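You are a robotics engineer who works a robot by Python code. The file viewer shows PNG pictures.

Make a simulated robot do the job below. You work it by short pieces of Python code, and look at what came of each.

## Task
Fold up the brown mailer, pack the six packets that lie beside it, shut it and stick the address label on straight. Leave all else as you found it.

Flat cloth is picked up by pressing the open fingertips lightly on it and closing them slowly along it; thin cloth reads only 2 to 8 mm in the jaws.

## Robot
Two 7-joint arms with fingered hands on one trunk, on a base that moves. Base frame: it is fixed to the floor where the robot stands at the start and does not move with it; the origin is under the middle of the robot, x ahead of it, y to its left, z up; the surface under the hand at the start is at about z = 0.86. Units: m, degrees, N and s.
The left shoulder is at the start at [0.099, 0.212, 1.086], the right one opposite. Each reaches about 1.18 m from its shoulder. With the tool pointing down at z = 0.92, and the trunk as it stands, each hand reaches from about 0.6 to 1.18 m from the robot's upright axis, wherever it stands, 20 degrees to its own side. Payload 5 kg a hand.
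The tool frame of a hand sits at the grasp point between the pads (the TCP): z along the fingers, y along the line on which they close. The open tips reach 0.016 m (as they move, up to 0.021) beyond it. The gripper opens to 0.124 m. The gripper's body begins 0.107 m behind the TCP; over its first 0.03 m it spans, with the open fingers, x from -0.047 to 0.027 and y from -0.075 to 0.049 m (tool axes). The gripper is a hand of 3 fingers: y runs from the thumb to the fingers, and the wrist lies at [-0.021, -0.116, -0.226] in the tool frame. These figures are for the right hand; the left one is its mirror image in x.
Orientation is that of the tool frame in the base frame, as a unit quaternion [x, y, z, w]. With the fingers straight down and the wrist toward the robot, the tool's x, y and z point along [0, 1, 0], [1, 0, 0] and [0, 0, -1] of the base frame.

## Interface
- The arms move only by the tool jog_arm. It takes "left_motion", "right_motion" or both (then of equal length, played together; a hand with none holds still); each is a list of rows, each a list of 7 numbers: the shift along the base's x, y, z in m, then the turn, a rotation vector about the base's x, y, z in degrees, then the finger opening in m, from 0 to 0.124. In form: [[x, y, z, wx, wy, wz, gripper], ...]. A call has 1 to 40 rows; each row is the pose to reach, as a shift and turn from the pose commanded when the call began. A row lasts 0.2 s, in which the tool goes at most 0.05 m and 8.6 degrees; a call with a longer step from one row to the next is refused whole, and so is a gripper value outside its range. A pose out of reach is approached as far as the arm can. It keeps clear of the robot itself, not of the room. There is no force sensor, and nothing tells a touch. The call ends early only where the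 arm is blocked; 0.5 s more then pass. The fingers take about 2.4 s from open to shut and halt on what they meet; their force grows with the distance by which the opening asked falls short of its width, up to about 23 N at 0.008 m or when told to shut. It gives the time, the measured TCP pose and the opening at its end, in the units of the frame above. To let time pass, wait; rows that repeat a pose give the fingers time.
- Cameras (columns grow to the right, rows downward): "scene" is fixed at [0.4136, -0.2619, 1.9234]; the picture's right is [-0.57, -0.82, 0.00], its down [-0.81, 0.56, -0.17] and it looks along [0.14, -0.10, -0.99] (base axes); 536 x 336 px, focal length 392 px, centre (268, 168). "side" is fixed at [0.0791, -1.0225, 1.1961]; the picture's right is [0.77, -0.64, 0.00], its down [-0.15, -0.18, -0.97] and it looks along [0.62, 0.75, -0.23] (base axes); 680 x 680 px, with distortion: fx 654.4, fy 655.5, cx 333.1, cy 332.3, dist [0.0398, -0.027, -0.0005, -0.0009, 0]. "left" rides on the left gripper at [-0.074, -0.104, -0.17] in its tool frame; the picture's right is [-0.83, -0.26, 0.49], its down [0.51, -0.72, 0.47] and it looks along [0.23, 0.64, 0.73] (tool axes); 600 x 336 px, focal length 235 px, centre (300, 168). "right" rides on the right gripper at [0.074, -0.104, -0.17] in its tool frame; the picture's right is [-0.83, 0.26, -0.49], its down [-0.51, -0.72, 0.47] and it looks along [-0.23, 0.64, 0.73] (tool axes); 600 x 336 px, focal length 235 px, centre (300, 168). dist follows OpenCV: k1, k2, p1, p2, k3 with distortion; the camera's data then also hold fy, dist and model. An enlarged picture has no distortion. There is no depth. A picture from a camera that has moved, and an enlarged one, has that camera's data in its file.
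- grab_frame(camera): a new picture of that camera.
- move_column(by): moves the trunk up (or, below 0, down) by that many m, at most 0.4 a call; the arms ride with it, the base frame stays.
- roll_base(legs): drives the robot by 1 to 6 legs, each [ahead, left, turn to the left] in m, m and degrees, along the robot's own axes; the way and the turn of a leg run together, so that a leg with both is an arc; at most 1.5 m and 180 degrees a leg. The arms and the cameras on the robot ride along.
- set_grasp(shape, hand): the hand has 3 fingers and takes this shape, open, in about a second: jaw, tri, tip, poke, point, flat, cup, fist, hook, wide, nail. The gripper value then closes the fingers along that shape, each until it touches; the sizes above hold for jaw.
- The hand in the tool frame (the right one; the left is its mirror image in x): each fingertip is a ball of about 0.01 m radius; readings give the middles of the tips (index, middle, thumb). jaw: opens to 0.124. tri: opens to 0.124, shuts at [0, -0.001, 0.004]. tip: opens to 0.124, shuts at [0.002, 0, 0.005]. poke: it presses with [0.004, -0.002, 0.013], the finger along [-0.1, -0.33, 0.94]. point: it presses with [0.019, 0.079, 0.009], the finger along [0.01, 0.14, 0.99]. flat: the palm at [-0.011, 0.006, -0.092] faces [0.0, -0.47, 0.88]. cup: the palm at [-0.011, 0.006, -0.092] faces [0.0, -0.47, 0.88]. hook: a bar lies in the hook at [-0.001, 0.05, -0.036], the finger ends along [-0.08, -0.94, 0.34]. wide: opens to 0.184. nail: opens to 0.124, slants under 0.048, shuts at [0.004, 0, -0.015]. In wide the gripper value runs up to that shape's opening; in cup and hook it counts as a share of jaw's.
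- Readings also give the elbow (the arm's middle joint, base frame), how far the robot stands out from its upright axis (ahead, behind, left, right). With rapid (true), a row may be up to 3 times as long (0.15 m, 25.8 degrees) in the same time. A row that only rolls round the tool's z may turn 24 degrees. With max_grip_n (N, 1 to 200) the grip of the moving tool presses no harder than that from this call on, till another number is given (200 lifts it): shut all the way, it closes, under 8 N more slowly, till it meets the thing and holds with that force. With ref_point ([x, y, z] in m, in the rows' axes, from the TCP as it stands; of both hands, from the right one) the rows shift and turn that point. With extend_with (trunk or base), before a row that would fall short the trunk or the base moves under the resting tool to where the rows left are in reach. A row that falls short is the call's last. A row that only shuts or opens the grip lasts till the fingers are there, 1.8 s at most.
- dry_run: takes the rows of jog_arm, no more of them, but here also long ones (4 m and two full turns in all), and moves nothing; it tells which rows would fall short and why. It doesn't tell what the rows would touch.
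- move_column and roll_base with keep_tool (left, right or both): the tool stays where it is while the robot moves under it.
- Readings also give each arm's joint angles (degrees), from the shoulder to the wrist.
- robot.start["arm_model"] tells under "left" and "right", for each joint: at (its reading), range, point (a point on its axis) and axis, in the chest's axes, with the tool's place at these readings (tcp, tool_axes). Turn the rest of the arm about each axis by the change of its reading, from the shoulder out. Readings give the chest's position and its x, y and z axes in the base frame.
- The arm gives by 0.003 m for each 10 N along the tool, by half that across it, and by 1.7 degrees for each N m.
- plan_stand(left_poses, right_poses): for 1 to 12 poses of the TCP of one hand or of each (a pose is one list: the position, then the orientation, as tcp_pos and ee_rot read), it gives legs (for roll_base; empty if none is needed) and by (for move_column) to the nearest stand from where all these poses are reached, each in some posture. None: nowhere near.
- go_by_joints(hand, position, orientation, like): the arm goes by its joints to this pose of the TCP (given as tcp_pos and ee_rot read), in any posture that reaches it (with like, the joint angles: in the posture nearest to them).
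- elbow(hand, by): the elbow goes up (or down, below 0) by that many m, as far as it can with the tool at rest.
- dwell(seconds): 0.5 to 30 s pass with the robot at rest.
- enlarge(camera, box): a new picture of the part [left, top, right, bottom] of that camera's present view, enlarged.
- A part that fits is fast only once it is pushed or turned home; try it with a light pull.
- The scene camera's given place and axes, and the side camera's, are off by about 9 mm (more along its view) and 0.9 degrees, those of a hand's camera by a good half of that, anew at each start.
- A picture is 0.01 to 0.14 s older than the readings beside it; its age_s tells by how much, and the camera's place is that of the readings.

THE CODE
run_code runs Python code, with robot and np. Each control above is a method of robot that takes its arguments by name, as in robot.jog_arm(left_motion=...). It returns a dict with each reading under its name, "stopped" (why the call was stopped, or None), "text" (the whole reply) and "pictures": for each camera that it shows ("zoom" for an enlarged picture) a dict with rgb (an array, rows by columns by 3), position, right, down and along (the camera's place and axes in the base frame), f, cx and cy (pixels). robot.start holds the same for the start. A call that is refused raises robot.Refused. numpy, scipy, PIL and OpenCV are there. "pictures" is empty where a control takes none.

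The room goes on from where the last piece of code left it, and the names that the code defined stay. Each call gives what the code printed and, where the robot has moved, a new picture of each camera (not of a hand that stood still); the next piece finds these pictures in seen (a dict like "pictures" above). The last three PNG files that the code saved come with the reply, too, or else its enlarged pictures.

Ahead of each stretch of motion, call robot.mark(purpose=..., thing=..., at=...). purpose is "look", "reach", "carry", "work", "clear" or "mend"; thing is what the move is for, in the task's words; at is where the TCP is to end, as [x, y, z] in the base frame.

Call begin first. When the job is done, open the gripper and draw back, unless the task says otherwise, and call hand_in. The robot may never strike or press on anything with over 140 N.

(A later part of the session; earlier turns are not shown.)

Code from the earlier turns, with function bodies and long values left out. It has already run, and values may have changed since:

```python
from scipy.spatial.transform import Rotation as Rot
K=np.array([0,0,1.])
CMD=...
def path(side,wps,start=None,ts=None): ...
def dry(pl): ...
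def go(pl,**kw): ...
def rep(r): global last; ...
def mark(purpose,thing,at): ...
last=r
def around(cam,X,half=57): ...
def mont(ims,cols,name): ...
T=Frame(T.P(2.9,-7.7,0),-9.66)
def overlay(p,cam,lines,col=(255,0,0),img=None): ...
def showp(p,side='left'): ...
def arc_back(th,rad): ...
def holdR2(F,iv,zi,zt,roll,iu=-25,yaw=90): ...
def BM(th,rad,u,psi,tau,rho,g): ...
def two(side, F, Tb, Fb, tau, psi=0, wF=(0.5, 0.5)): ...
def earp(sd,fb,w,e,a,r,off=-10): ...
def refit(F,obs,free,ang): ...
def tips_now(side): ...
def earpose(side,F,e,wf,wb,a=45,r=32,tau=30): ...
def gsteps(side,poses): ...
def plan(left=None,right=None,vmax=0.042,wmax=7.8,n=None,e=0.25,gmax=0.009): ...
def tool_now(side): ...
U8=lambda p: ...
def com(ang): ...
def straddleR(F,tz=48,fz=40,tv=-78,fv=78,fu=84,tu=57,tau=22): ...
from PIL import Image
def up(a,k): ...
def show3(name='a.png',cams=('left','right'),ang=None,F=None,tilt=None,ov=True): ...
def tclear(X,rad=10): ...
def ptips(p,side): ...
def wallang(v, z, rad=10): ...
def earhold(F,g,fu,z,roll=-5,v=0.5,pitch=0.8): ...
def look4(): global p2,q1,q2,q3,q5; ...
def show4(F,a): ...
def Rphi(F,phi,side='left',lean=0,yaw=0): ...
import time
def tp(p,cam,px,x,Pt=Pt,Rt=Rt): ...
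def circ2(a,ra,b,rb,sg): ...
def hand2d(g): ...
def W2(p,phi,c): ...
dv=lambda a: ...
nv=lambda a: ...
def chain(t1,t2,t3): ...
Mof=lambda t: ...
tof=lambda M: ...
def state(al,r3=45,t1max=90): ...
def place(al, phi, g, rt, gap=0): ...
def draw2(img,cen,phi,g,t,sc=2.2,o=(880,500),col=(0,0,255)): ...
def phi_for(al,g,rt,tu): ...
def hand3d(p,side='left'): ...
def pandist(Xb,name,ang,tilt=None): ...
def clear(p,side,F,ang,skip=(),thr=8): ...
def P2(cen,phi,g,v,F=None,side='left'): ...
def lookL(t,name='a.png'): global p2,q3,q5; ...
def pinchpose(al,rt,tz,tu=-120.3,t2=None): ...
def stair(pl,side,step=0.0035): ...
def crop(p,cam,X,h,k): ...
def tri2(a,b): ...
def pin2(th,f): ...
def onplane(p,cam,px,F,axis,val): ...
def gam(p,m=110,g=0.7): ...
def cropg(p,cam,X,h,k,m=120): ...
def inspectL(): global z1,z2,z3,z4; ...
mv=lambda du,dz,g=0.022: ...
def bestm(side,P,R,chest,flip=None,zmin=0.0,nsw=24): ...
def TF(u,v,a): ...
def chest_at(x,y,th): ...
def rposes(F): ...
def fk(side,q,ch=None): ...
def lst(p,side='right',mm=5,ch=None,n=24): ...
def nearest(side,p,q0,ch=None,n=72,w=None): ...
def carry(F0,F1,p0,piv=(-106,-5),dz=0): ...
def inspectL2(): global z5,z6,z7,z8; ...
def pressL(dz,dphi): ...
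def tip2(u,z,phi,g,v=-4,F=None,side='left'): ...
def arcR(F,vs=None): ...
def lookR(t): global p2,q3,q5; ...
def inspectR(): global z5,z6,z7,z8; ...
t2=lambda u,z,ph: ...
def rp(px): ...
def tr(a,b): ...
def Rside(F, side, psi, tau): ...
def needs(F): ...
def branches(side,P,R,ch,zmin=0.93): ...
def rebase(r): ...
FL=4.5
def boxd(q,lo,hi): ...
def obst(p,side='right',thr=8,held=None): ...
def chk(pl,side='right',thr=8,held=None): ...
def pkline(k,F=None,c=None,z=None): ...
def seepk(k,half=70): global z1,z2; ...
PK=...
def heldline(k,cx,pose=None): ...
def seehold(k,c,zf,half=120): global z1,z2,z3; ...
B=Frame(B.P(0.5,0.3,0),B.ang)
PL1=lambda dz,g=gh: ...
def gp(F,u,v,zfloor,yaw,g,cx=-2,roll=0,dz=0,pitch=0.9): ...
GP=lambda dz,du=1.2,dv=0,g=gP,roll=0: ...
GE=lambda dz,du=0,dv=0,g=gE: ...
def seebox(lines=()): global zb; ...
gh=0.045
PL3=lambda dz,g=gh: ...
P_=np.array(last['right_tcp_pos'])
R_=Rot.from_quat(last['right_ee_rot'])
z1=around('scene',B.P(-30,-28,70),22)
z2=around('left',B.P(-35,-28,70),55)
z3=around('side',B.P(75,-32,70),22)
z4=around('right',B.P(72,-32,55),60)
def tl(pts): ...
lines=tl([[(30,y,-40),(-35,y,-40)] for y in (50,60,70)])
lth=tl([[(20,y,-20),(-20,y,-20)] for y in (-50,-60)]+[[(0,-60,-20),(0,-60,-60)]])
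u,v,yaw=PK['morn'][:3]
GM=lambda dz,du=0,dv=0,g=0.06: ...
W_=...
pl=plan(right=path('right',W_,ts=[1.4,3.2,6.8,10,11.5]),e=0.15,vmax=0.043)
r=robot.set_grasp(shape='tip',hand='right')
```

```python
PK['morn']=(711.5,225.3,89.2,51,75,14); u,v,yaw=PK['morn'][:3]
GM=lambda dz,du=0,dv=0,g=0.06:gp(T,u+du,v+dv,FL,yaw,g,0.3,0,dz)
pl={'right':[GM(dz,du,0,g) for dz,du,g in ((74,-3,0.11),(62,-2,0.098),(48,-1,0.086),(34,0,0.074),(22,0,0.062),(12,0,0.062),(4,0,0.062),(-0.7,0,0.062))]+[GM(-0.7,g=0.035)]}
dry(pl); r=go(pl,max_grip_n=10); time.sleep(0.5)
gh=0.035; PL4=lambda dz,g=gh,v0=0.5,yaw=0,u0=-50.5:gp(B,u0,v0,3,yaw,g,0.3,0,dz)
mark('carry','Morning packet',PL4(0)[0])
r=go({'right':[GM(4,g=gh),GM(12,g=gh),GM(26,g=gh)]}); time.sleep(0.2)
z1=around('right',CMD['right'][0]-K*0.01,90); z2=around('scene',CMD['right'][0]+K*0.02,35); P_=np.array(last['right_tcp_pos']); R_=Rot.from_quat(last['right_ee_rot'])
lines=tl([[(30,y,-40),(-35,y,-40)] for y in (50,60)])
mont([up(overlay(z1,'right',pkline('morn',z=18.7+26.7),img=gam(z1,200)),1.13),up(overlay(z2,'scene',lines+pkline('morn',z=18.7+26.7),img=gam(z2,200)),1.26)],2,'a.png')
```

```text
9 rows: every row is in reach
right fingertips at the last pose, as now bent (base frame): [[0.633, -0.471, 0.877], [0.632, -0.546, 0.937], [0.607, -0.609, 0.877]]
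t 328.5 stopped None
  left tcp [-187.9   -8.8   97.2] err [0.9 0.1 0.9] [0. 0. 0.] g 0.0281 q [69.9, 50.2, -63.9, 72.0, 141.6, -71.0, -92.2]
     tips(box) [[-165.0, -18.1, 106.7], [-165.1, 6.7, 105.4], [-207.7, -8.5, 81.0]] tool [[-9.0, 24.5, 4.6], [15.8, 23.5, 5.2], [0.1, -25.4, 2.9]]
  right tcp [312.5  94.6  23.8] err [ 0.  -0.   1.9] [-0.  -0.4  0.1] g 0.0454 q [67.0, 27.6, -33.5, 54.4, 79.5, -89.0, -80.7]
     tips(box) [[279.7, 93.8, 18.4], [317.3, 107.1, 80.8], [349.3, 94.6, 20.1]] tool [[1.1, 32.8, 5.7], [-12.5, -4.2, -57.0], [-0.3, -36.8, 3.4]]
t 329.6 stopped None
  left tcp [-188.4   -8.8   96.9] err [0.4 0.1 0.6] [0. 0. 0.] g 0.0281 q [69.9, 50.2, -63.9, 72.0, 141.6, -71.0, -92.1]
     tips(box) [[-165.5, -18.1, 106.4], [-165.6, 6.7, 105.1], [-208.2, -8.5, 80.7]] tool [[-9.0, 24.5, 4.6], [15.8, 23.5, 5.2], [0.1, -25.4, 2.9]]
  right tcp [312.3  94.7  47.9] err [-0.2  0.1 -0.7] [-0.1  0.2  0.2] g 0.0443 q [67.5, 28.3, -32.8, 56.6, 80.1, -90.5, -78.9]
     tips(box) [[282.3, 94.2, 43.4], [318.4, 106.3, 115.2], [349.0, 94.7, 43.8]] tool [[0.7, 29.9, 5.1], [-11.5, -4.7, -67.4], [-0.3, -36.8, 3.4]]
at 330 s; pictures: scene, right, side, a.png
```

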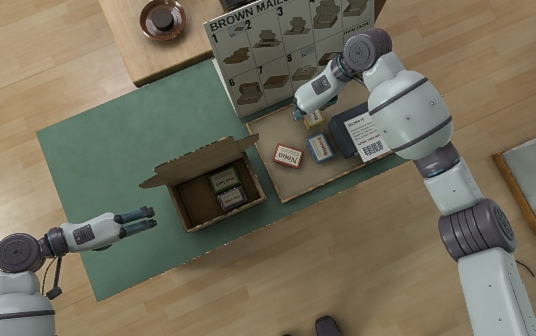

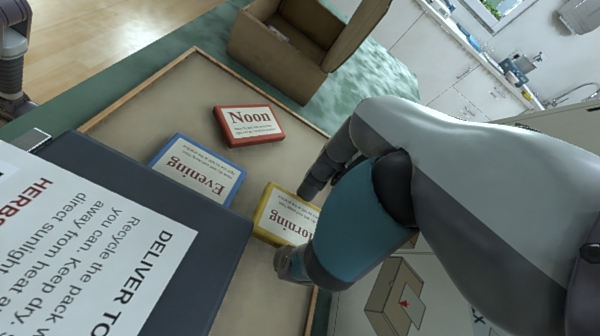

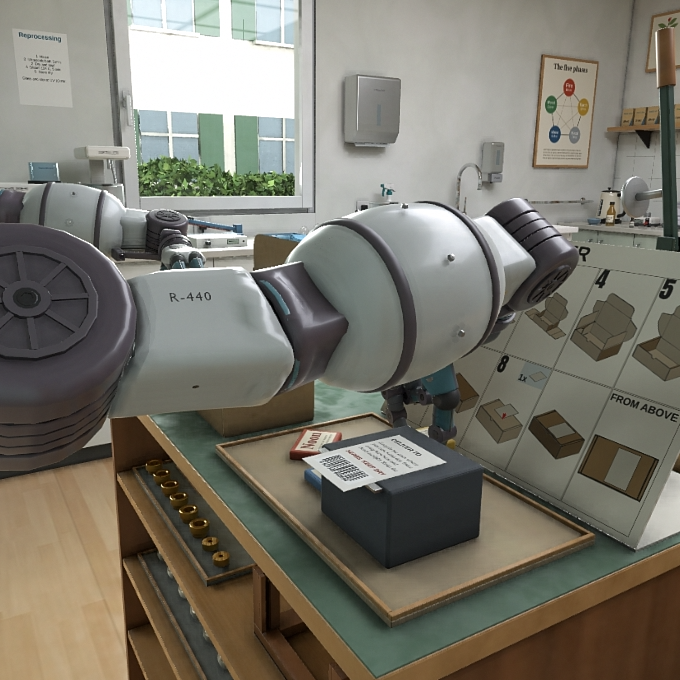

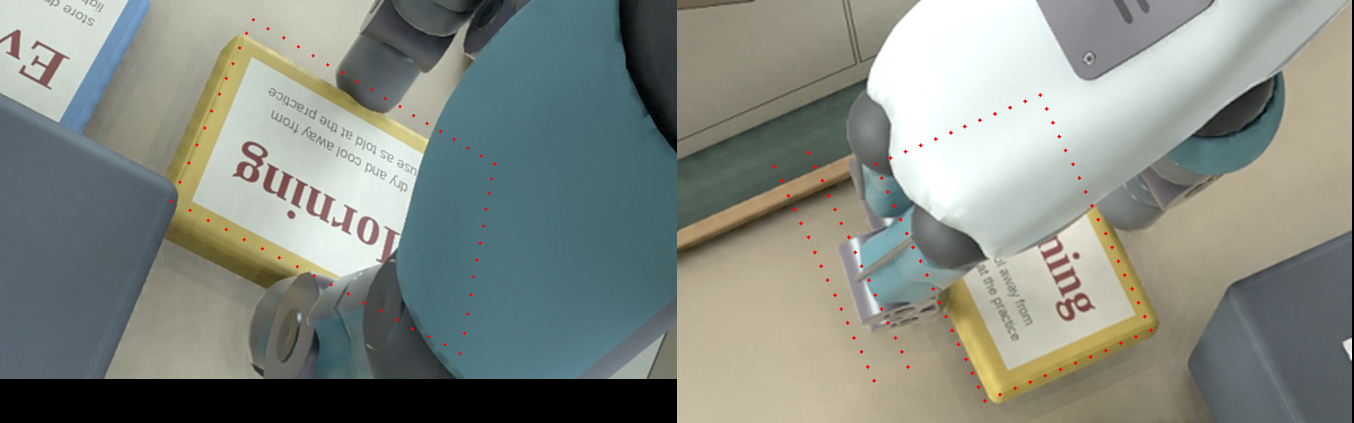

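```python
PL4=lambda dz,g=gh,v0=0.3,yaw=0,u0=-49.5:gp(B,u0,v0,3,yaw,g,0.3,0,dz)
W_=[GM(72,-6,-4,gh),gp(T,672,172,FL,74,gh,0.3,0,100),gp(B,185,-8,3,45,gh,0.3,0,100),gp(B,50,-12,3,15,gh,0.3,0,94),PL4(74,v0=-2),PL4(40),PL4(2.5)]
pl=plan(right=path('right',W_,ts=[1.6,3.8,7.8,12,15,16.8,19.5]),e=0.12,vmax=0.043); print(len(pl['right']))
for i,p in enumerate(pl['right']):
    c=[x for x in obst((p[0],p[1],0.03),'right',6,held=(51,75,1))]
    if c: print(i,B.inv(p[0]).round(0),c)
dry(pl); r=go(pl); print(T.inv(r['right_elbow'])); time.sleep(0.2)
seehold('morn',(-50.5,-3,0),3)
```

```text
21
14 [-38.  -4. 102.] ['md-lid 4']
15 [-49.  -2.  92.] ['md-lid 2']
16 [-49.  -0.  72.] ['md-lid 1']
17 [-49.   0.  54.] ['md-lid 1']
18 [-49.   0.  40.] ['ix-back 4', 'md-lid 1']
19 [-49.   0.  29.] ['md-back 1', 'md-lid 1']
20 [-49.   0.  24.] ['nail-base 3', 'md-back 1', 'md-lid 1']
21 rows: every row is in reach
right fingertips at the last pose, as now bent (base frame): [[0.619, -0.17, 0.877], [0.581, -0.177, 0.95], [0.552, -0.16, 0.877]]
t 335.0 stopped None
  left tcp [-188.3   -8.7   96.8] err [0.5 0.2 0.5] [0. 0. 0.] g 0.0281 q [69.8, 50.1, -63.9, 71.9, 141.6, -71.0, -92.2]
     tips(box) [[-165.4, -18.0, 106.3], [-165.5, 6.8, 105.0], [-208.1, -8.4, 80.6]] tool [[-9.0, 24.5, 4.6], [15.8, 23.5, 5.2], [0.1, -25.4, 2.9]]
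  right tcp [-49.1  -0.4  24. ] err [ 0.1 -0.6  0.4] [-0.4 -0.1  0.1] g 0.0438 q [52.4, 8.8, -49.6, 94.4, 5.3, -87.5, 49.7]
     tips(box) [[-49.9, 29.6, 19.2], [-36.2, -5.7, 94.8], [-48.7, -37.1, 20.3]] tool [[0.7, 29.9, 5.1], [-13.1, -4.8, -70.8], [-0.3, -36.8, 3.4]]
[ 700.7876 -247.733   115.9   ]
at 335 s; pictures: scene, right, side, a.png
```

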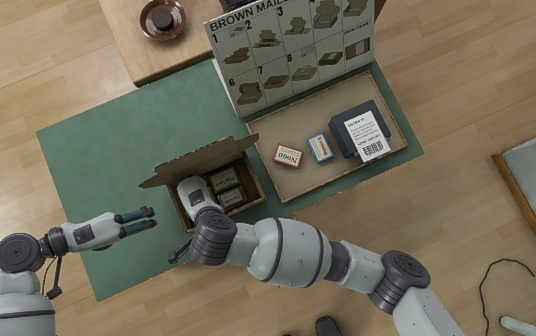

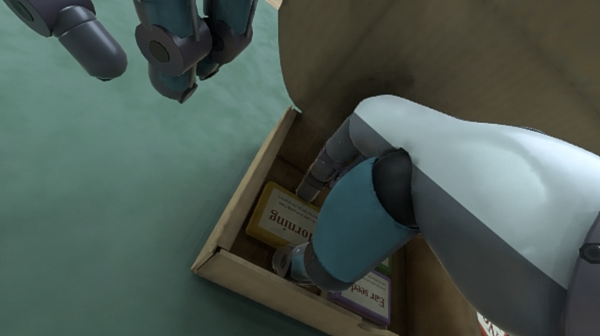

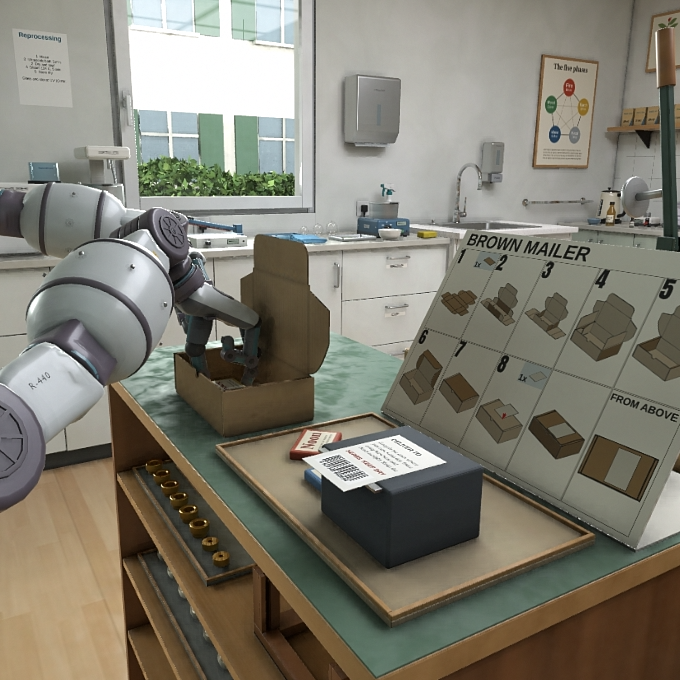

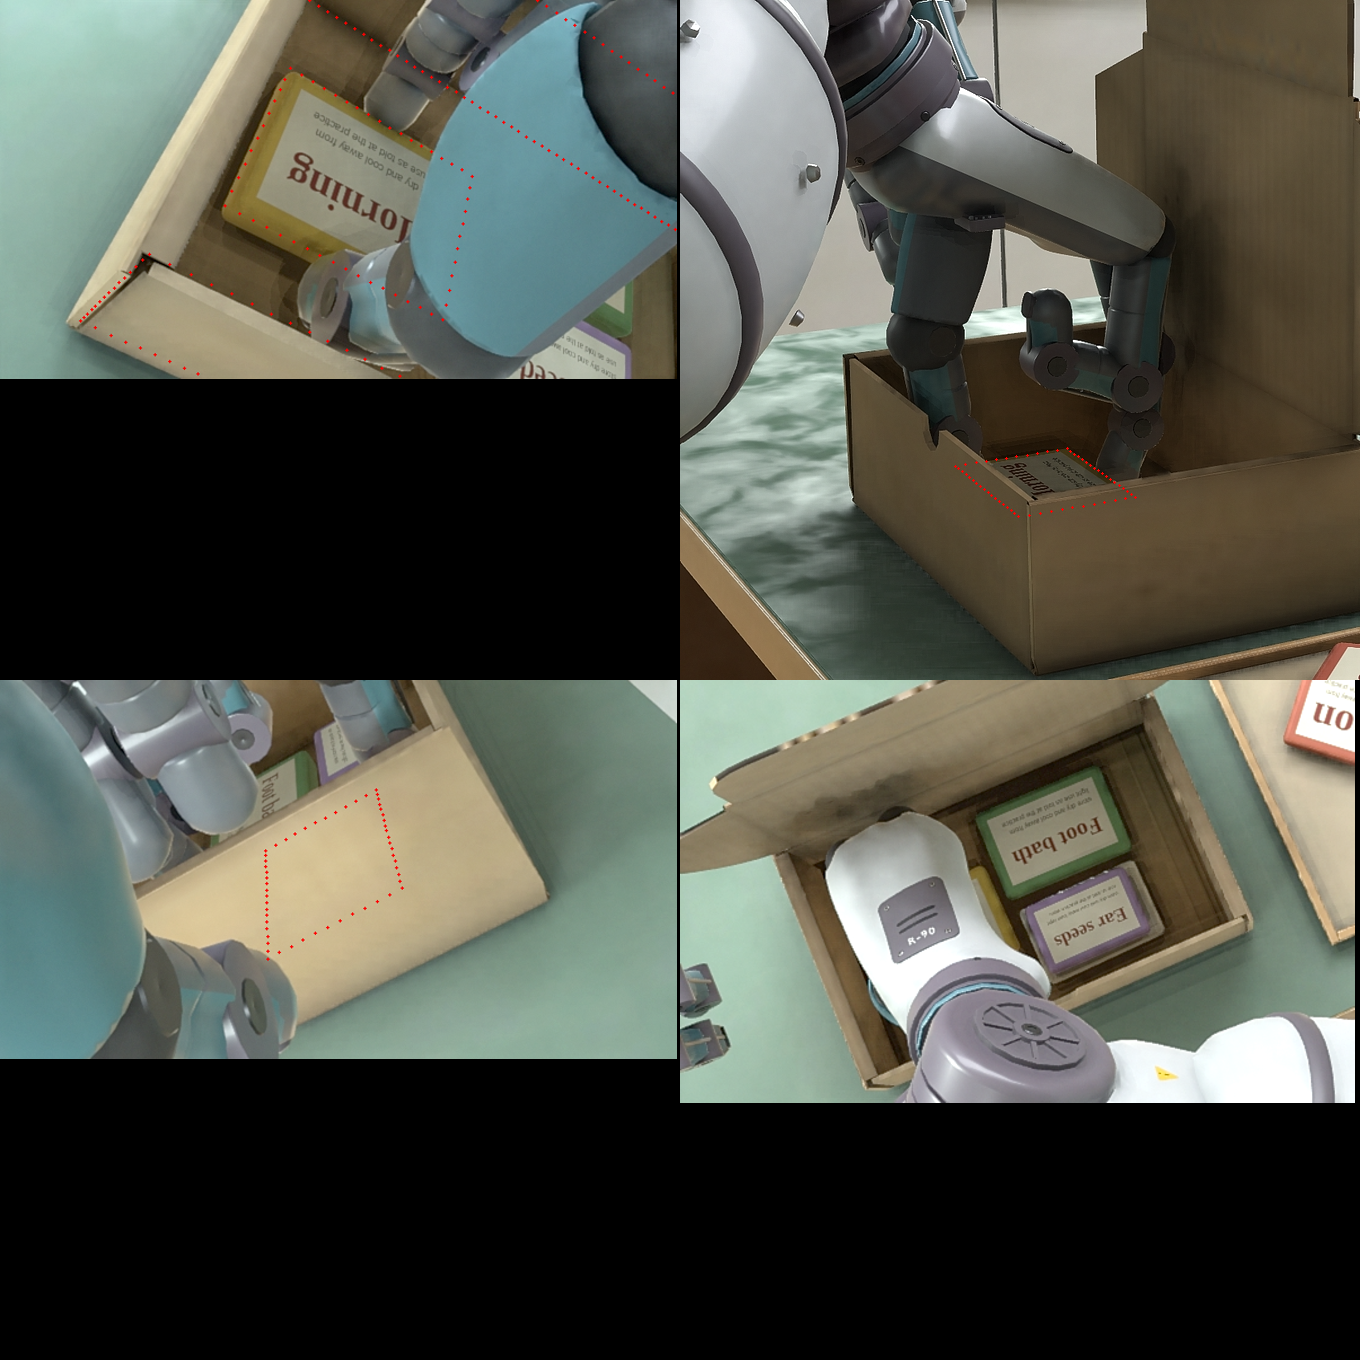

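```python
u,v,yaw=PK['eve'][:3]
GV=lambda dz,du=0,dv=0,g=0.084:gp(T,u+du,v+dv,FL,yaw,g,-5,-3,dz)
r=go({'right':[PL4(2.5,0.055,v0=-0.5)]})
W_=[PL4(40,0.055,v0=-0.5),PL4(78,0.055,v0=-4,u0=-42),gp(B,60,-22,3,0,0.07,0,0,98),gp(B,215,-12,3,0,0.1,-3,-2,98),GV(72,-8,0,0.11)]
pl=plan(right=path('right',W_,ts=[1.6,3,5.8,9.6,12]),e=0.15,vmax=0.043); print(len(pl['right'])); stair(pl,'right')
for i,p in enumerate(pl['right']):
    c=[x for x in obst(p,'right',6) if not x.startswith('md')]
    if c: print(i,B.inv(p[0]).round(0),round(p[2],3),c)
dry(pl); mark('reach','Evening packet',GV(0)[0]); r=go(pl)
r=robot.set_grasp(shape='jaw',hand='right'); CMD['right'][2]=0.124; rep(r); print(T.inv(r['right_elbow']))
seepk('eve',110); seebox([('foot',(29,23.5,90),3),('ear',(29,-29,90),15),('morn',(-50.5,-3,0),3)])
```

```text
t 336.5 stopped None
  left tcp [-188.3   -8.8   96.8] err [0.5 0.1 0.5] [0. 0. 0.] g 0.0281 q [69.8, 50.1, -63.9, 71.9, 141.6, -71.0, -92.2]
     tips(box) [[-165.4, -18.1, 106.3], [-165.5, 6.7, 105.0], [-208.1, -8.5, 80.6]] tool [[-9.0, 24.5, 4.6], [15.8, 23.5, 5.2], [0.1, -25.4, 2.9]]
  right tcp [-50.2   0.4  23.3] err [-1.   1.  -0.3] [-0.4 -0.1  0.1] g 0.0538 q [52.3, 8.8, -49.6, 94.5, 5.2, -87.5, 49.7]
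     tips(box) [[-50.0, 37.6, 17.5], [-38.0, -4.5, 85.0], [-50.2, -39.3, 18.3]] tool [[-0.2, 37.2, 6.1], [-12.3, -4.4, -61.7], [0.1, -39.7, 4.7]]
14
0 [-49.  -1.  34.] 0.055 ['th-front 2', 'ix-lid -8']
1 [-49.  -1.  54.] 0.055 ['th-front 4', 'ix-back 2', 'ix-lid -8']
2 [-47.  -2.  81.] 0.055 ['ix-lid -7']
3 [-39.  -5. 101.] 0.055 ['ix-lid -3']
4 [-12. -12. 111.] 0.061 ['ix-lid 2']
7 [105. -21. 119.] 0.079 ['ix-lid 5']
8 [144. -18. 119.] 0.086 ['ix-dustR 1']
14 rows: every row is in reach
right fingertips at the last pose, as now bent (base frame): [[0.567, -0.507, 0.947], [0.524, -0.508, 1.015], [0.491, -0.494, 0.948]]
t 339.8 stopped None
  left tcp [-188.3   -8.7   97. ] err [0.5 0.2 0.7] [0. 0. 0.] g 0.0281 q [69.9, 50.2, -63.9, 72.0, 141.6, -71.0, -92.2]
     tips(box) [[-165.4, -18.0, 106.5], [-165.5, 6.8, 105.2], [-208.1, -8.4, 80.8]] tool [[-9.0, 24.5, 4.6], [15.8, 23.5, 5.2], [0.1, -25.4, 2.9]]
  right tcp [288.8  -1.6  94.6] err [-1.3 -0.6  0.3] [-0.   0.3  0.1] g 0.1121 q [48.1, 40.8, -33.8, 109.7, 28.1, -82.3, 37.2]
     tips(box) [[288.9, 63.2, 90.7], [299.5, -6.8, 151.6], [289.3, -68.2, 89.7]] tool [[-0.2, 64.7, 4.9], [-13.4, -4.4, -56.5], [0.0, -66.7, 3.9]]
t 340.7 stopped None
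  left tcp [-188.3   -8.7   96.8] err [0.5 0.2 0.5] [0. 0. 0.] g 0.0281 q [69.9, 50.2, -63.9, 72.0, 141.6, -71.0, -92.2]
     tips(box) [[-165.4, -18.0, 106.3], [-165.5, 6.8, 105.0], [-208.1, -8.4, 80.6]] tool [[-9.0, 24.5, 4.6], [15.8, 23.5, 5.2], [0.1, -25.4, 2.9]]
  right tcp [288.5  -1.5  94.8] err [-1.6 -0.6  0.5] [-0.1  0.2 -0. ] g 0.1145 q [48.1, 40.7, -33.8, 109.8, 28.0, -82.4, 37.3]
     tips(box) [[280.7, 68.8, 91.0], [303.7, 60.8, 91.6], [289.1, -73.2, 91.7]] tool [[7.8, 70.3, 4.4], [-15.2, 62.3, 4.8], [-0.4, -71.7, 2.1]]
[ 952.5602 -327.0094  184.7   ]
at 341 s; pictures: scene, right, side, a.png, b.png
```

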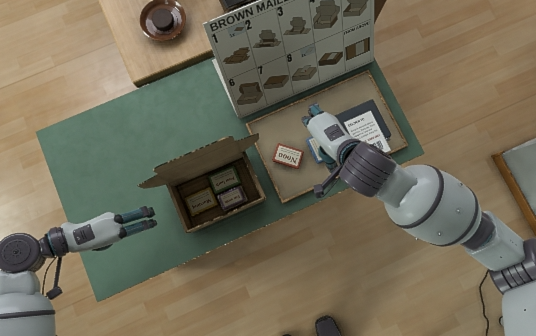

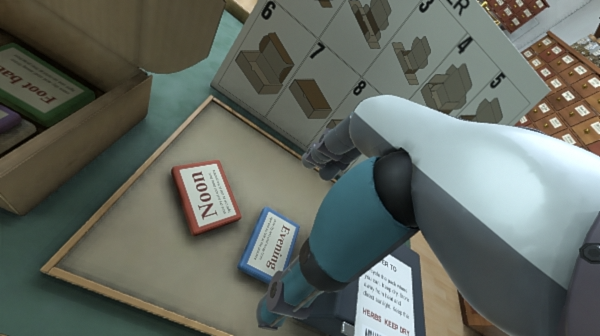

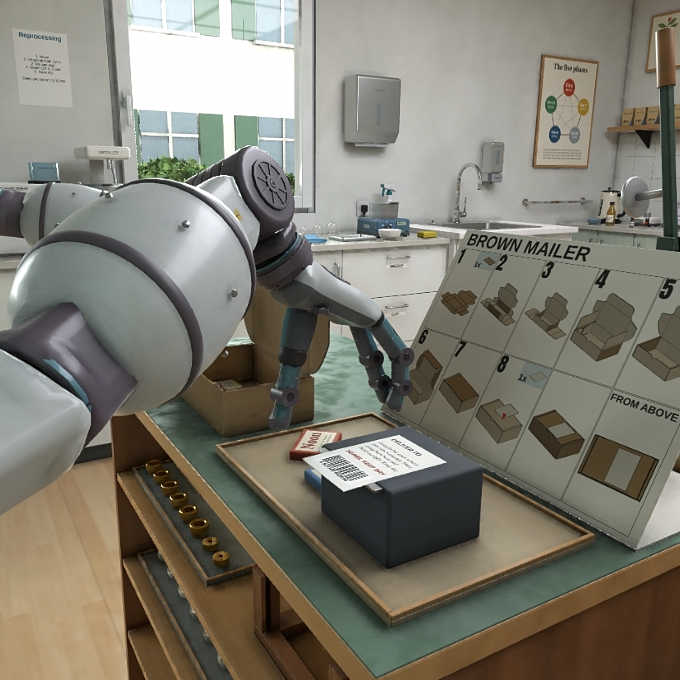

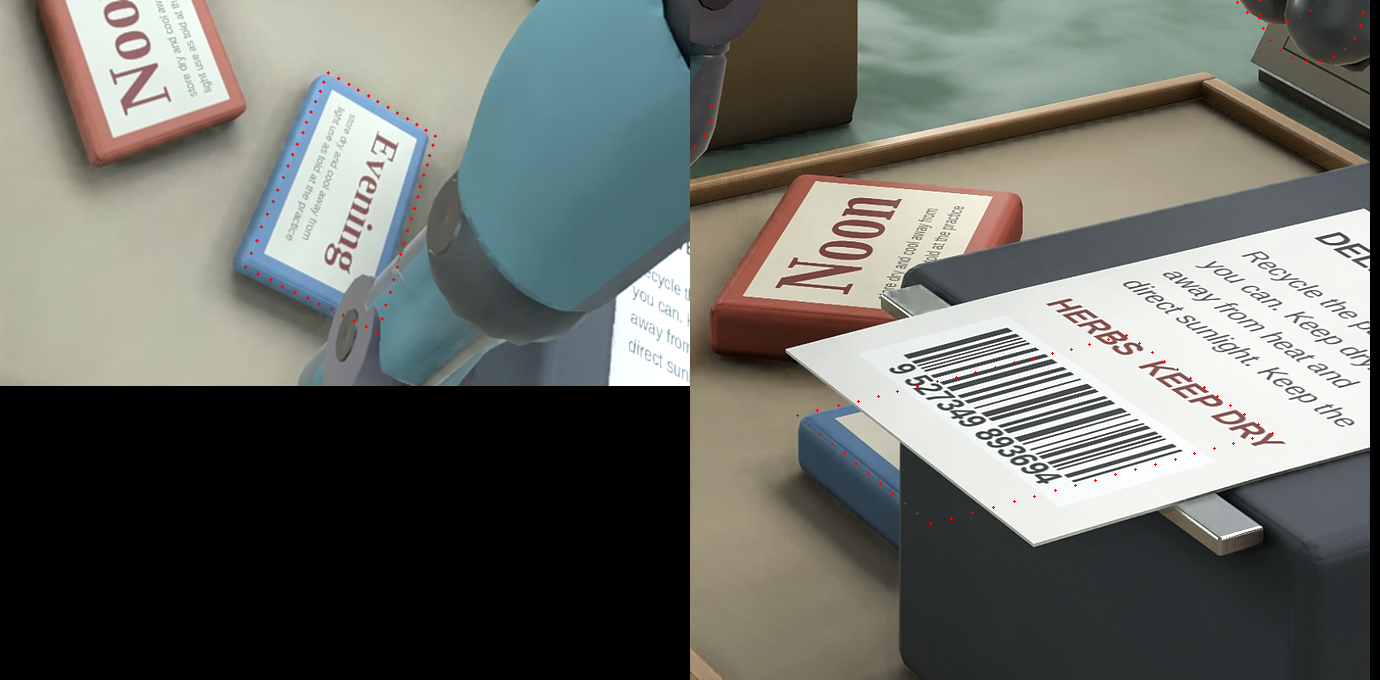

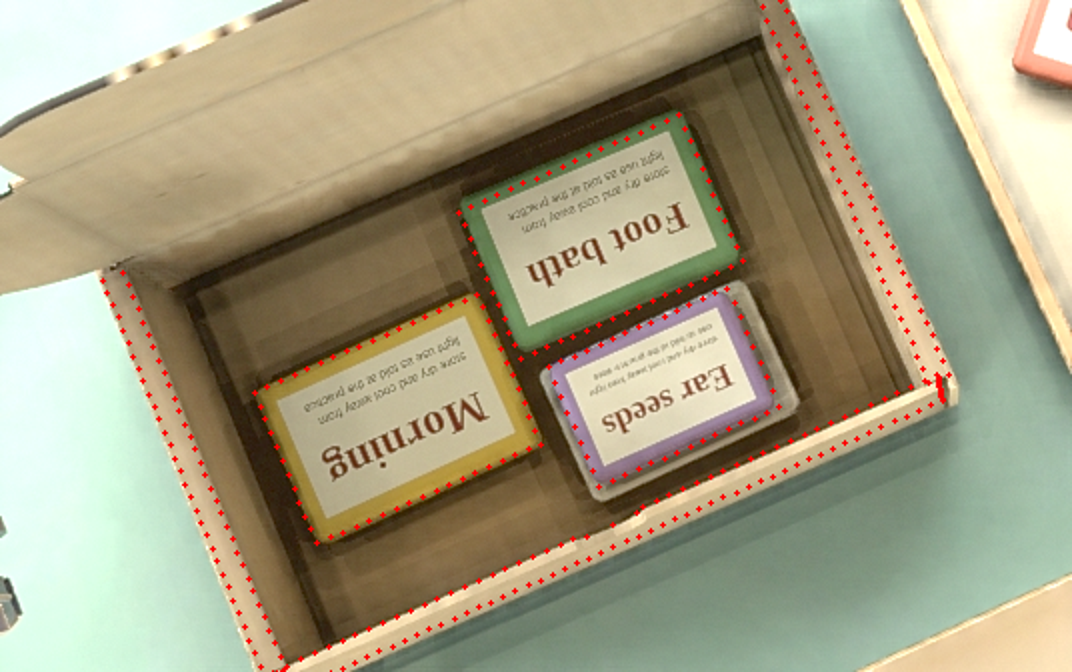

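```python
PK['eve']=(701.5,129.8,0,75,51,14); u,v,yaw=PK['eve'][:3]
pl={'right':[GV(dz,du,0,g) for dz,du,g in ((64,-5,0.112),(50,-3,0.1),(34,-1,0.085),(20,0,0.085),(8,0,0.085),(-0.5,0,0.085))]+[GV(-0.5,g=0.06)]}
chk(pl,thr=6); r=go(pl,max_grip_n=10); time.sleep(0.5)
gh=0.06; PL5=lambda dz,g=gh,zf=17,v0=23.5:gp(B,28,v0,zf,90,g,-5,-7,dz)
mark('carry','Evening packet',PL5(0)[0])
r=go({'right':[GV(4,g=gh),GV(12,g=gh),GV(26,-1,g=gh)]})
if r['right_gripper_width']>0.066:
    W_=[gp(T,u-14,v-6,FL,8,gh,-5,-3,70),gp(T,640,108,FL,35,gh,-5,-4,98),gp(B,140,-12,3,66,gh,-5,-6,100),gp(B,48,8,3,86,gh,-5,-7,86),PL5(40),PL5(2.2)]
    pl=plan(right=path('right',W_,ts=[2,5.5,9.5,12.6,14.6,17]),e=0.12,vmax=0.043); print(len(pl['right'])); chk(pl,thr=7,held=(75,51,-5)); dry(pl)
    r=go(pl); print(r['right_gripper_width'])
    seehold('eve',(29,23.5,90),17)
else: seepk('eve',90)
```

```text
t 343.2 stopped None
  left tcp [-188.4   -9.1   96.8] err [ 0.4 -0.2  0.5] [0. 0. 0.] g 0.0281 q [69.8, 50.1, -64.0, 71.9, 141.6, -71.0, -92.2]
     tips(box) [[-165.4, -18.4, 106.3], [-165.5, 6.4, 105.0], [-208.1, -8.8, 80.6]] tool [[-9.0, 24.5, 4.6], [15.8, 23.5, 5.2], [0.1, -25.4, 2.9]]
  right tcp [295.8  -1.3  24.9] err [-1.5 -0.   3.1] [-0.2  0.1  0.1] g 0.0704 q [43.8, 40.5, -35.5, 105.7, 25.0, -75.0, 37.5]
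     tips(box) [[288.5, 41.0, 20.1], [310.9, 42.8, 20.9], [295.4, -50.3, 20.9]] tool [[7.4, 42.3, 5.0], [-15.0, 44.0, 5.3], [0.8, -49.1, 3.3]]
t 344.3 stopped None
  left tcp [-188.4   -8.8   96.7] err [0.4 0.1 0.4] [0. 0. 0.] g 0.0281 q [69.8, 50.1, -64.0, 71.9, 141.6, -71.0, -92.2]
     tips(box) [[-165.5, -18.1, 106.2], [-165.6, 6.7, 104.9], [-208.2, -8.5, 80.5]] tool [[-9.0, 24.5, 4.6], [15.8, 23.5, 5.2], [0.1, -25.4, 2.9]]
  right tcp [296.2  -0.8  48.4] err [-0.2  0.4  0.1] [-0.1 -0.1 -0. ] g 0.0686 q [45.3, 40.7, -35.0, 107.2, 25.7, -77.8, 37.3]
     tips(box) [[287.4, 42.3, 43.2], [311.2, 42.1, 44.5], [296.0, -47.8, 44.3]] tool [[9.0, 43.1, 5.3], [-14.9, 42.8, 5.3], [0.4, -47.0, 3.4]]
19
19 rows: every row is in reach
right fingertips at the last pose, as now bent (base frame): [[0.592, -0.201, 0.889], [0.616, -0.205, 0.892], [0.586, -0.292, 0.89]]
t 348.7 stopped None
  left tcp [-188.4   -8.7   97. ] err [0.4 0.2 0.7] [0. 0. 0.] g 0.0281 q [69.8, 50.2, -63.9, 71.9, 141.6, -71.0, -92.2]
     tips(box) [[-165.5, -18.0, 106.5], [-165.6, 6.8, 105.2], [-208.2, -8.4, 80.8]] tool [[-9.0, 24.5, 4.6], [15.8, 23.5, 5.2], [0.1, -25.4, 2.9]]
  right tcp [26.8 18.9 37. ] err [-1.3  0.9  0.3] [ 0.1 -0.3 -0.1] g 0.0684 q [63.6, 22.8, -50.6, 82.5, 73.1, -71.3, -52.0]
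     tips(box) [[-16.3, 10.6, 31.1], [-16.0, 34.3, 34.0], [73.8, 18.9, 33.1]] tool [[9.0, 43.1, 5.3], [-14.9, 42.8, 5.3], [0.4, -47.0, 3.4]]
0.0684
at 349 s; pictures: scene, right, side, a.png
```

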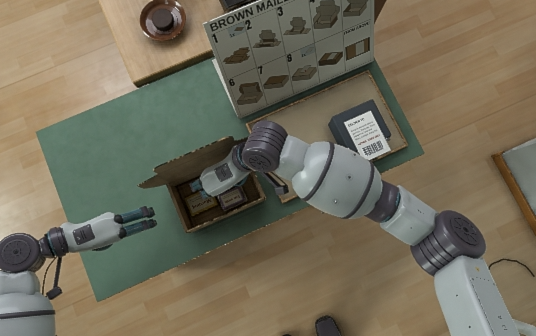

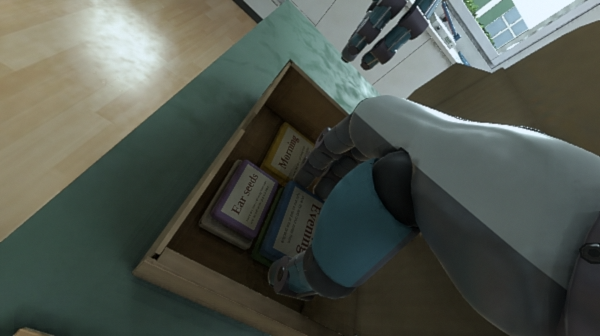

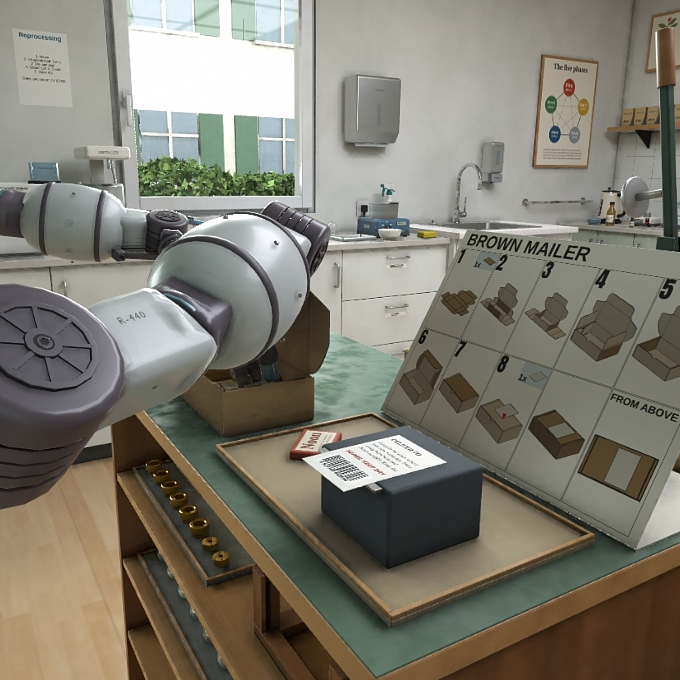

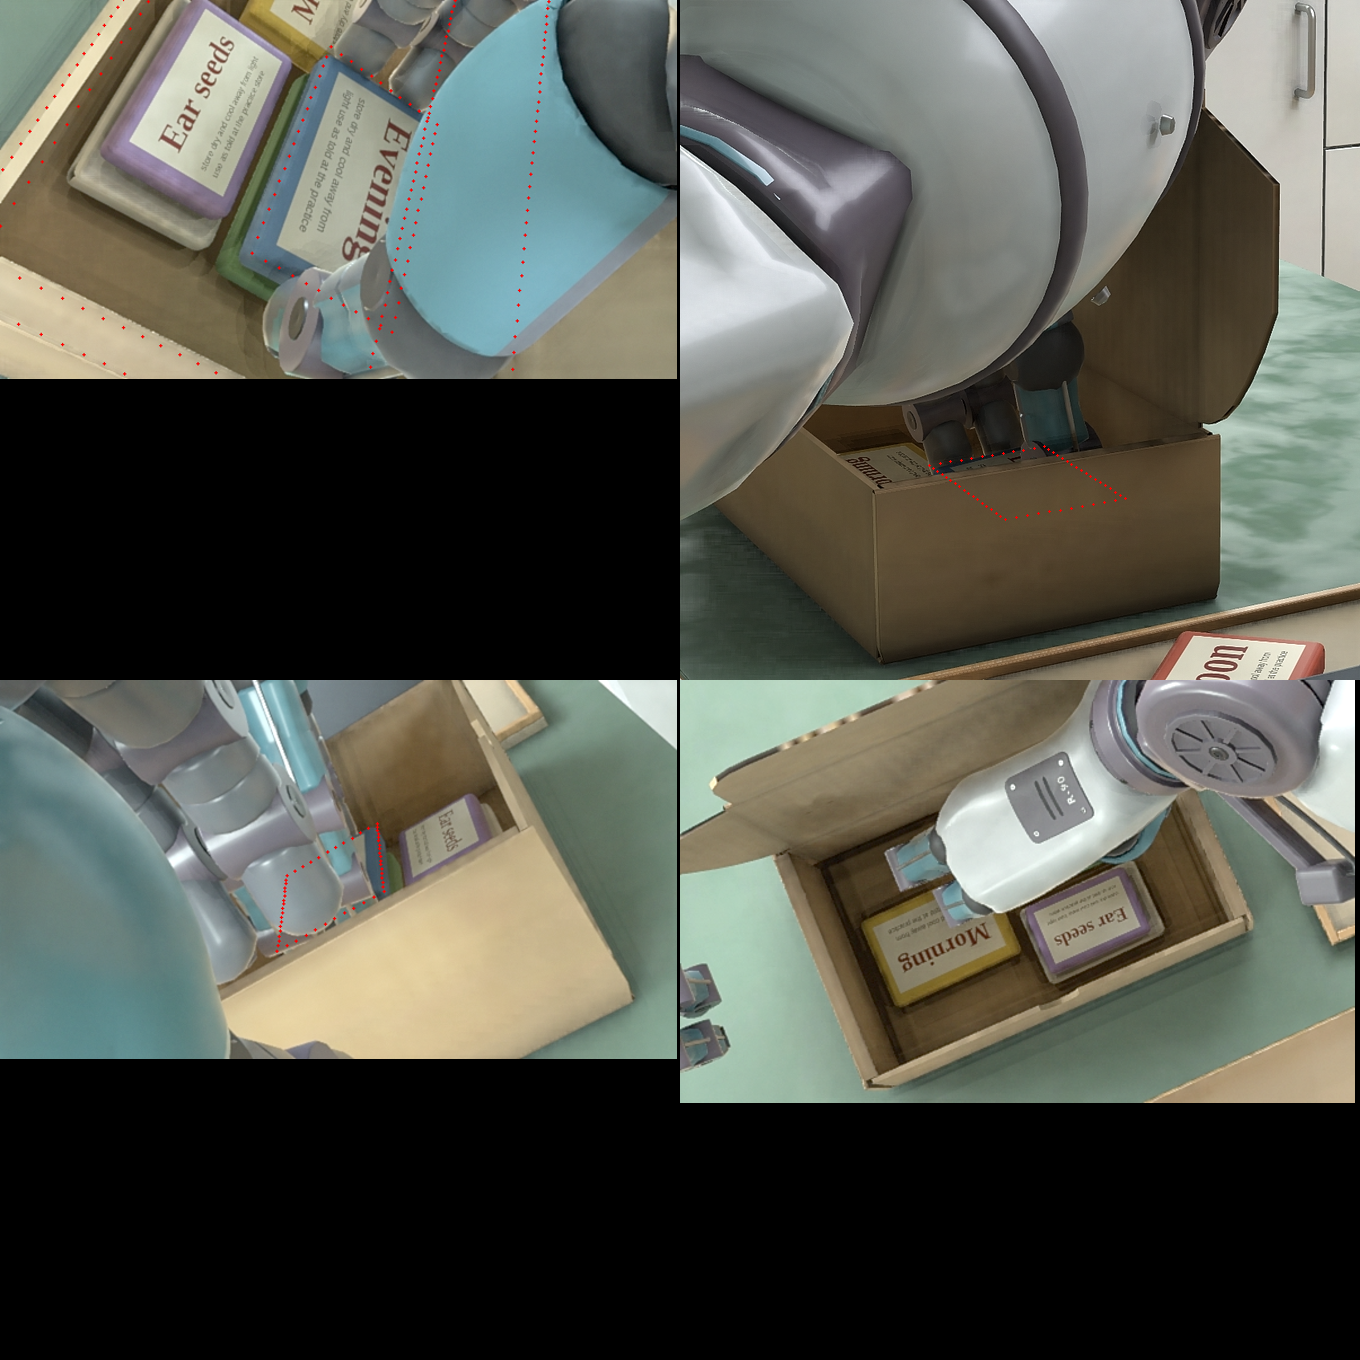

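```python
u,v,yaw=PK['noon'][:3]
GN=lambda dz,du=0,dv=0,g=0.084:gp(T,u+du,v+dv,FL,yaw,g,-5,-3,dz)
r=go({'right':[PL5(2.2,0.08)]})
W_=[PL5(36,0.08),gp(B,46,8,3,88,0.08,-5,-7,84),gp(B,150,-28,3,70,0.084,-5,-5,90),gp(T,636,116,FL,51,0.084,-5,-3,55),GN(24,5,-5),GN(-0.5)]
pl=stair(plan(right=path('right',W_,ts=[1.4,3,6.3,9,10.8,12.6]),e=0.15,vmax=0.043),'right'); print(len(pl['right'])); chk(pl,thr=10)
pl['right']+=[GN(-0.5,g=0.06)]
dry(pl); mark('reach','Noon packet',GN(0)[0]); r=go(pl,max_grip_n=10); time.sleep(0.6)
seepk('noon',90); seebox([('eve',(29,23.5,90),17),('ear',(29,-29,90),15),('morn',(-50.5,-3,0),3)])
```

```text
t 350.1 stopped None
  left tcp [-188.3   -8.7   96.8] err [0.5 0.2 0.5] [0. 0. 0.] g 0.0281 q [69.8, 50.1, -63.9, 71.9, 141.6, -71.0, -92.2]
     tips(box) [[-165.4, -18.0, 106.3], [-165.5, 6.8, 105.0], [-208.1, -8.4, 80.6]] tool [[-9.0, 24.5, 4.6], [15.8, 23.5, 5.2], [0.1, -25.4, 2.9]]
  right tcp [26.8 18.9 36.9] err [-1.3  0.9  0.2] [ 0.1 -0.3 -0.1] g 0.0812 q [63.6, 22.8, -50.6, 82.5, 73.1, -71.3, -52.0]
     tips(box) [[-23.1, 10.5, 31.3], [-22.9, 35.6, 34.5], [78.4, 20.1, 32.4]] tool [[9.1, 49.9, 5.0], [-16.2, 49.7, 5.0], [-0.7, -51.6, 4.1]]
14
0 [427. 149.  49.] ['th-topR 8', 'th-inR 7']
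15 rows: every row is in reach
right fingertips at the last pose, as now bent (base frame): [[0.588, -0.385, 0.875], [0.603, -0.404, 0.877], [0.513, -0.455, 0.875]]
t 353.9 stopped None
  left tcp [-188.5   -9.1   96.7] err [ 0.3 -0.2  0.4] [0. 0. 0.] g 0.0281 q [69.8, 50.2, -63.9, 71.9, 141.6, -71.0, -92.2]
     tips(box) [[-165.5, -18.4, 106.2], [-165.6, 6.4, 104.9], [-208.2, -8.8, 80.5]] tool [[-9.0, 24.5, 4.6], [15.8, 23.5, 5.2], [0.1, -25.4, 2.9]]
  right tcp [208.4  10.3  23.6] err [-1.1  1.1  1.8] [-0.1 -0.  -0.1] g 0.0719 q [51.9, 39.0, -41.5, 96.7, 57.0, -63.1, -13.0]
     tips(box) [[170.0, 33.8, 18.3], [187.2, 51.7, 20.1], [244.2, -22.6, 19.6]] tool [[8.6, 44.2, 5.5], [-16.2, 43.5, 4.9], [0.5, -48.7, 3.3]]
at 354 s; pictures: scene, right, side, a.png, b.png
```

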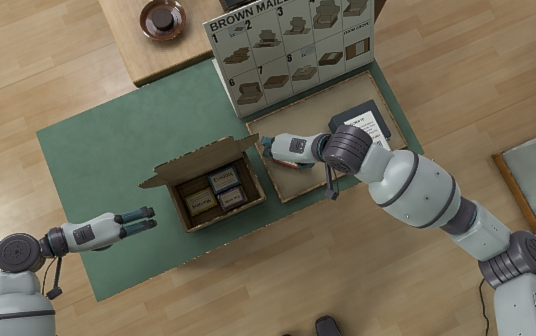

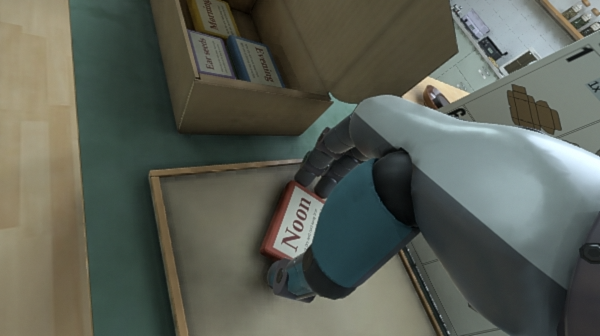

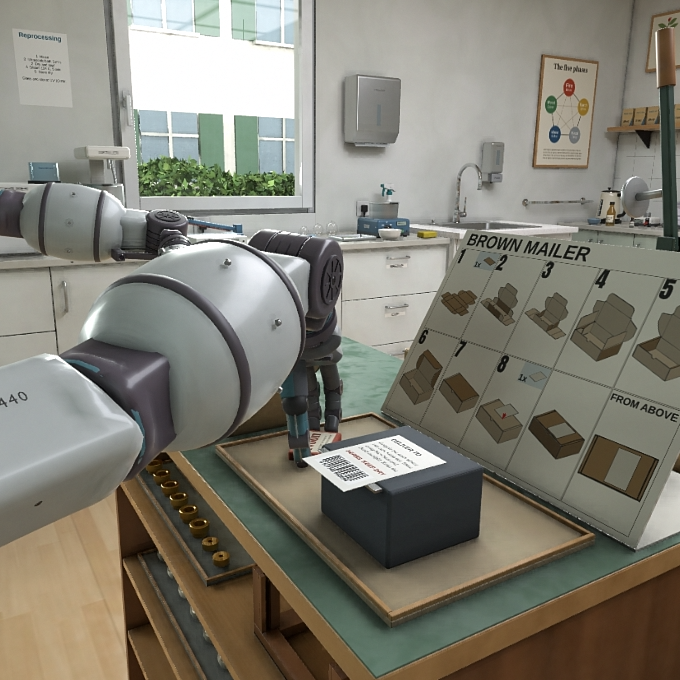

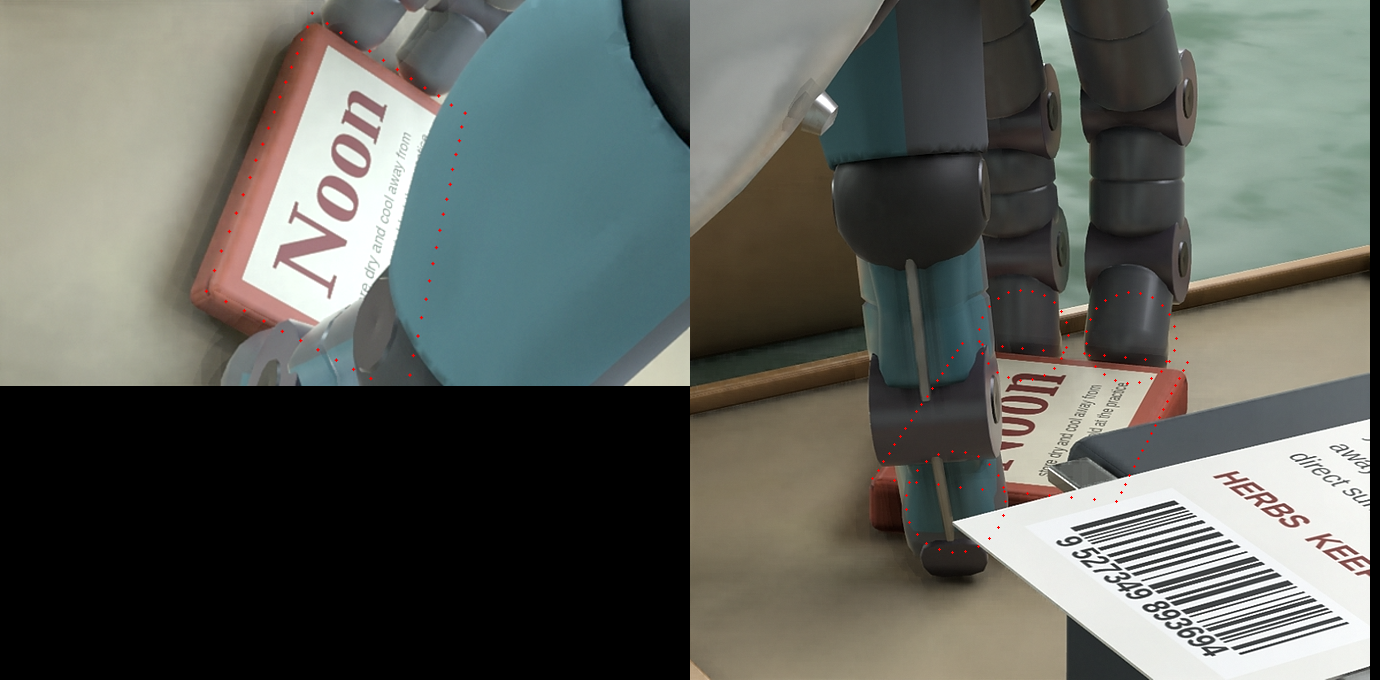

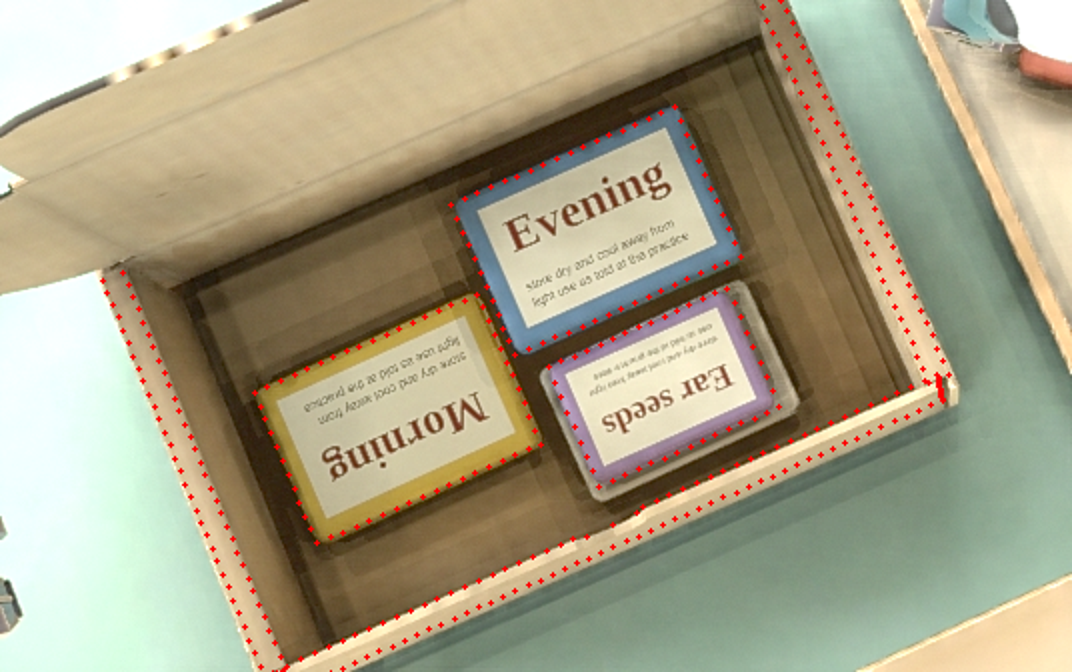

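```python
gh=0.06; PL6=lambda dz,g=gh:PL5(dz,g,zf=31)
mark('carry','Noon packet',PL6(0)[0])
r=go({'right':[GN(4,g=gh),GN(12,1,-1,g=gh),GN(26,5,-6,g=gh)]})
if r['right_gripper_width']>0.066:
    W_=[gp(T,626,112,FL,53,gh,-5,-3,66),gp(B,150,-26,3,70,gh,-5,-5,96),gp(B,50,6,3,87,gh,-5,-7,88),PL6(32),PL6(2.2)]
    pl=plan(right=path('right',W_,ts=[1.6,4.2,7.5,9.3,11.3]),e=0.15,vmax=0.043); print(len(pl['right'])); chk(pl,thr=9,held=(75,51,-5)); dry(pl)
    r=go(pl); print(r['right_gripper_width'])
    seehold('noon',(29,23.5,90),31)
else: seepk('noon',90)
```

```text
t 355.0 stopped None
  left tcp [-188.2   -9.    97. ] err [ 0.6 -0.1  0.7] [0. 0. 0.] g 0.0281 q [69.9, 50.2, -63.9, 72.0, 141.6, -71.0, -92.2]
     tips(box) [[-165.2, -18.2, 106.5], [-165.4, 6.6, 105.2], [-207.9, -8.7, 80.8]] tool [[-9.0, 24.5, 4.6], [15.8, 23.5, 5.2], [0.1, -25.4, 2.9]]
  right tcp [213.6   3.7  49. ] err [-0.9  0.6  0.7] [ 0.1 -0.1 -0. ] g 0.0692 q [52.5, 40.3, -40.6, 99.2, 57.8, -64.9, -11.8]
     tips(box) [[175.2, 27.3, 43.7], [192.3, 45.1, 45.7], [247.8, -27.6, 43.5]] tool [[8.6, 44.2, 5.5], [-16.2, 43.5, 4.9], [0.6, -46.5, 4.8]]
12
12 rows: every row is in reach
right fingertips at the last pose, as now bent (base frame): [[0.592, -0.2, 0.903], [0.617, -0.205, 0.906], [0.586, -0.291, 0.904]]
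t 357.9 stopped None
  left tcp [-188.5   -8.5   97. ] err [0.3 0.4 0.7] [0. 0. 0.] g 0.0281 q [69.8, 50.1, -63.9, 71.9, 141.6, -71.0, -92.2]
     tips(box) [[-165.5, -17.8, 106.5], [-165.6, 7.0, 105.2], [-208.2, -8.2, 80.8]] tool [[-9.0, 24.5, 4.6], [15.8, 23.5, 5.2], [0.1, -25.4, 2.9]]
  right tcp [27.3 19.1 51. ] err [-0.8  1.1  0.3] [-0.3  0.  -0.1] g 0.0687 q [64.5, 23.1, -50.6, 83.1, 74.1, -71.9, -51.2]
     tips(box) [[-15.4, 10.9, 45.4], [-16.3, 35.7, 48.7], [74.5, 20.0, 47.2]] tool [[8.8, 42.6, 5.3], [-16.2, 43.5, 4.9], [-0.5, -47.3, 3.1]]
0.0687
at 358 s; pictures: scene, right, side, a.png
```

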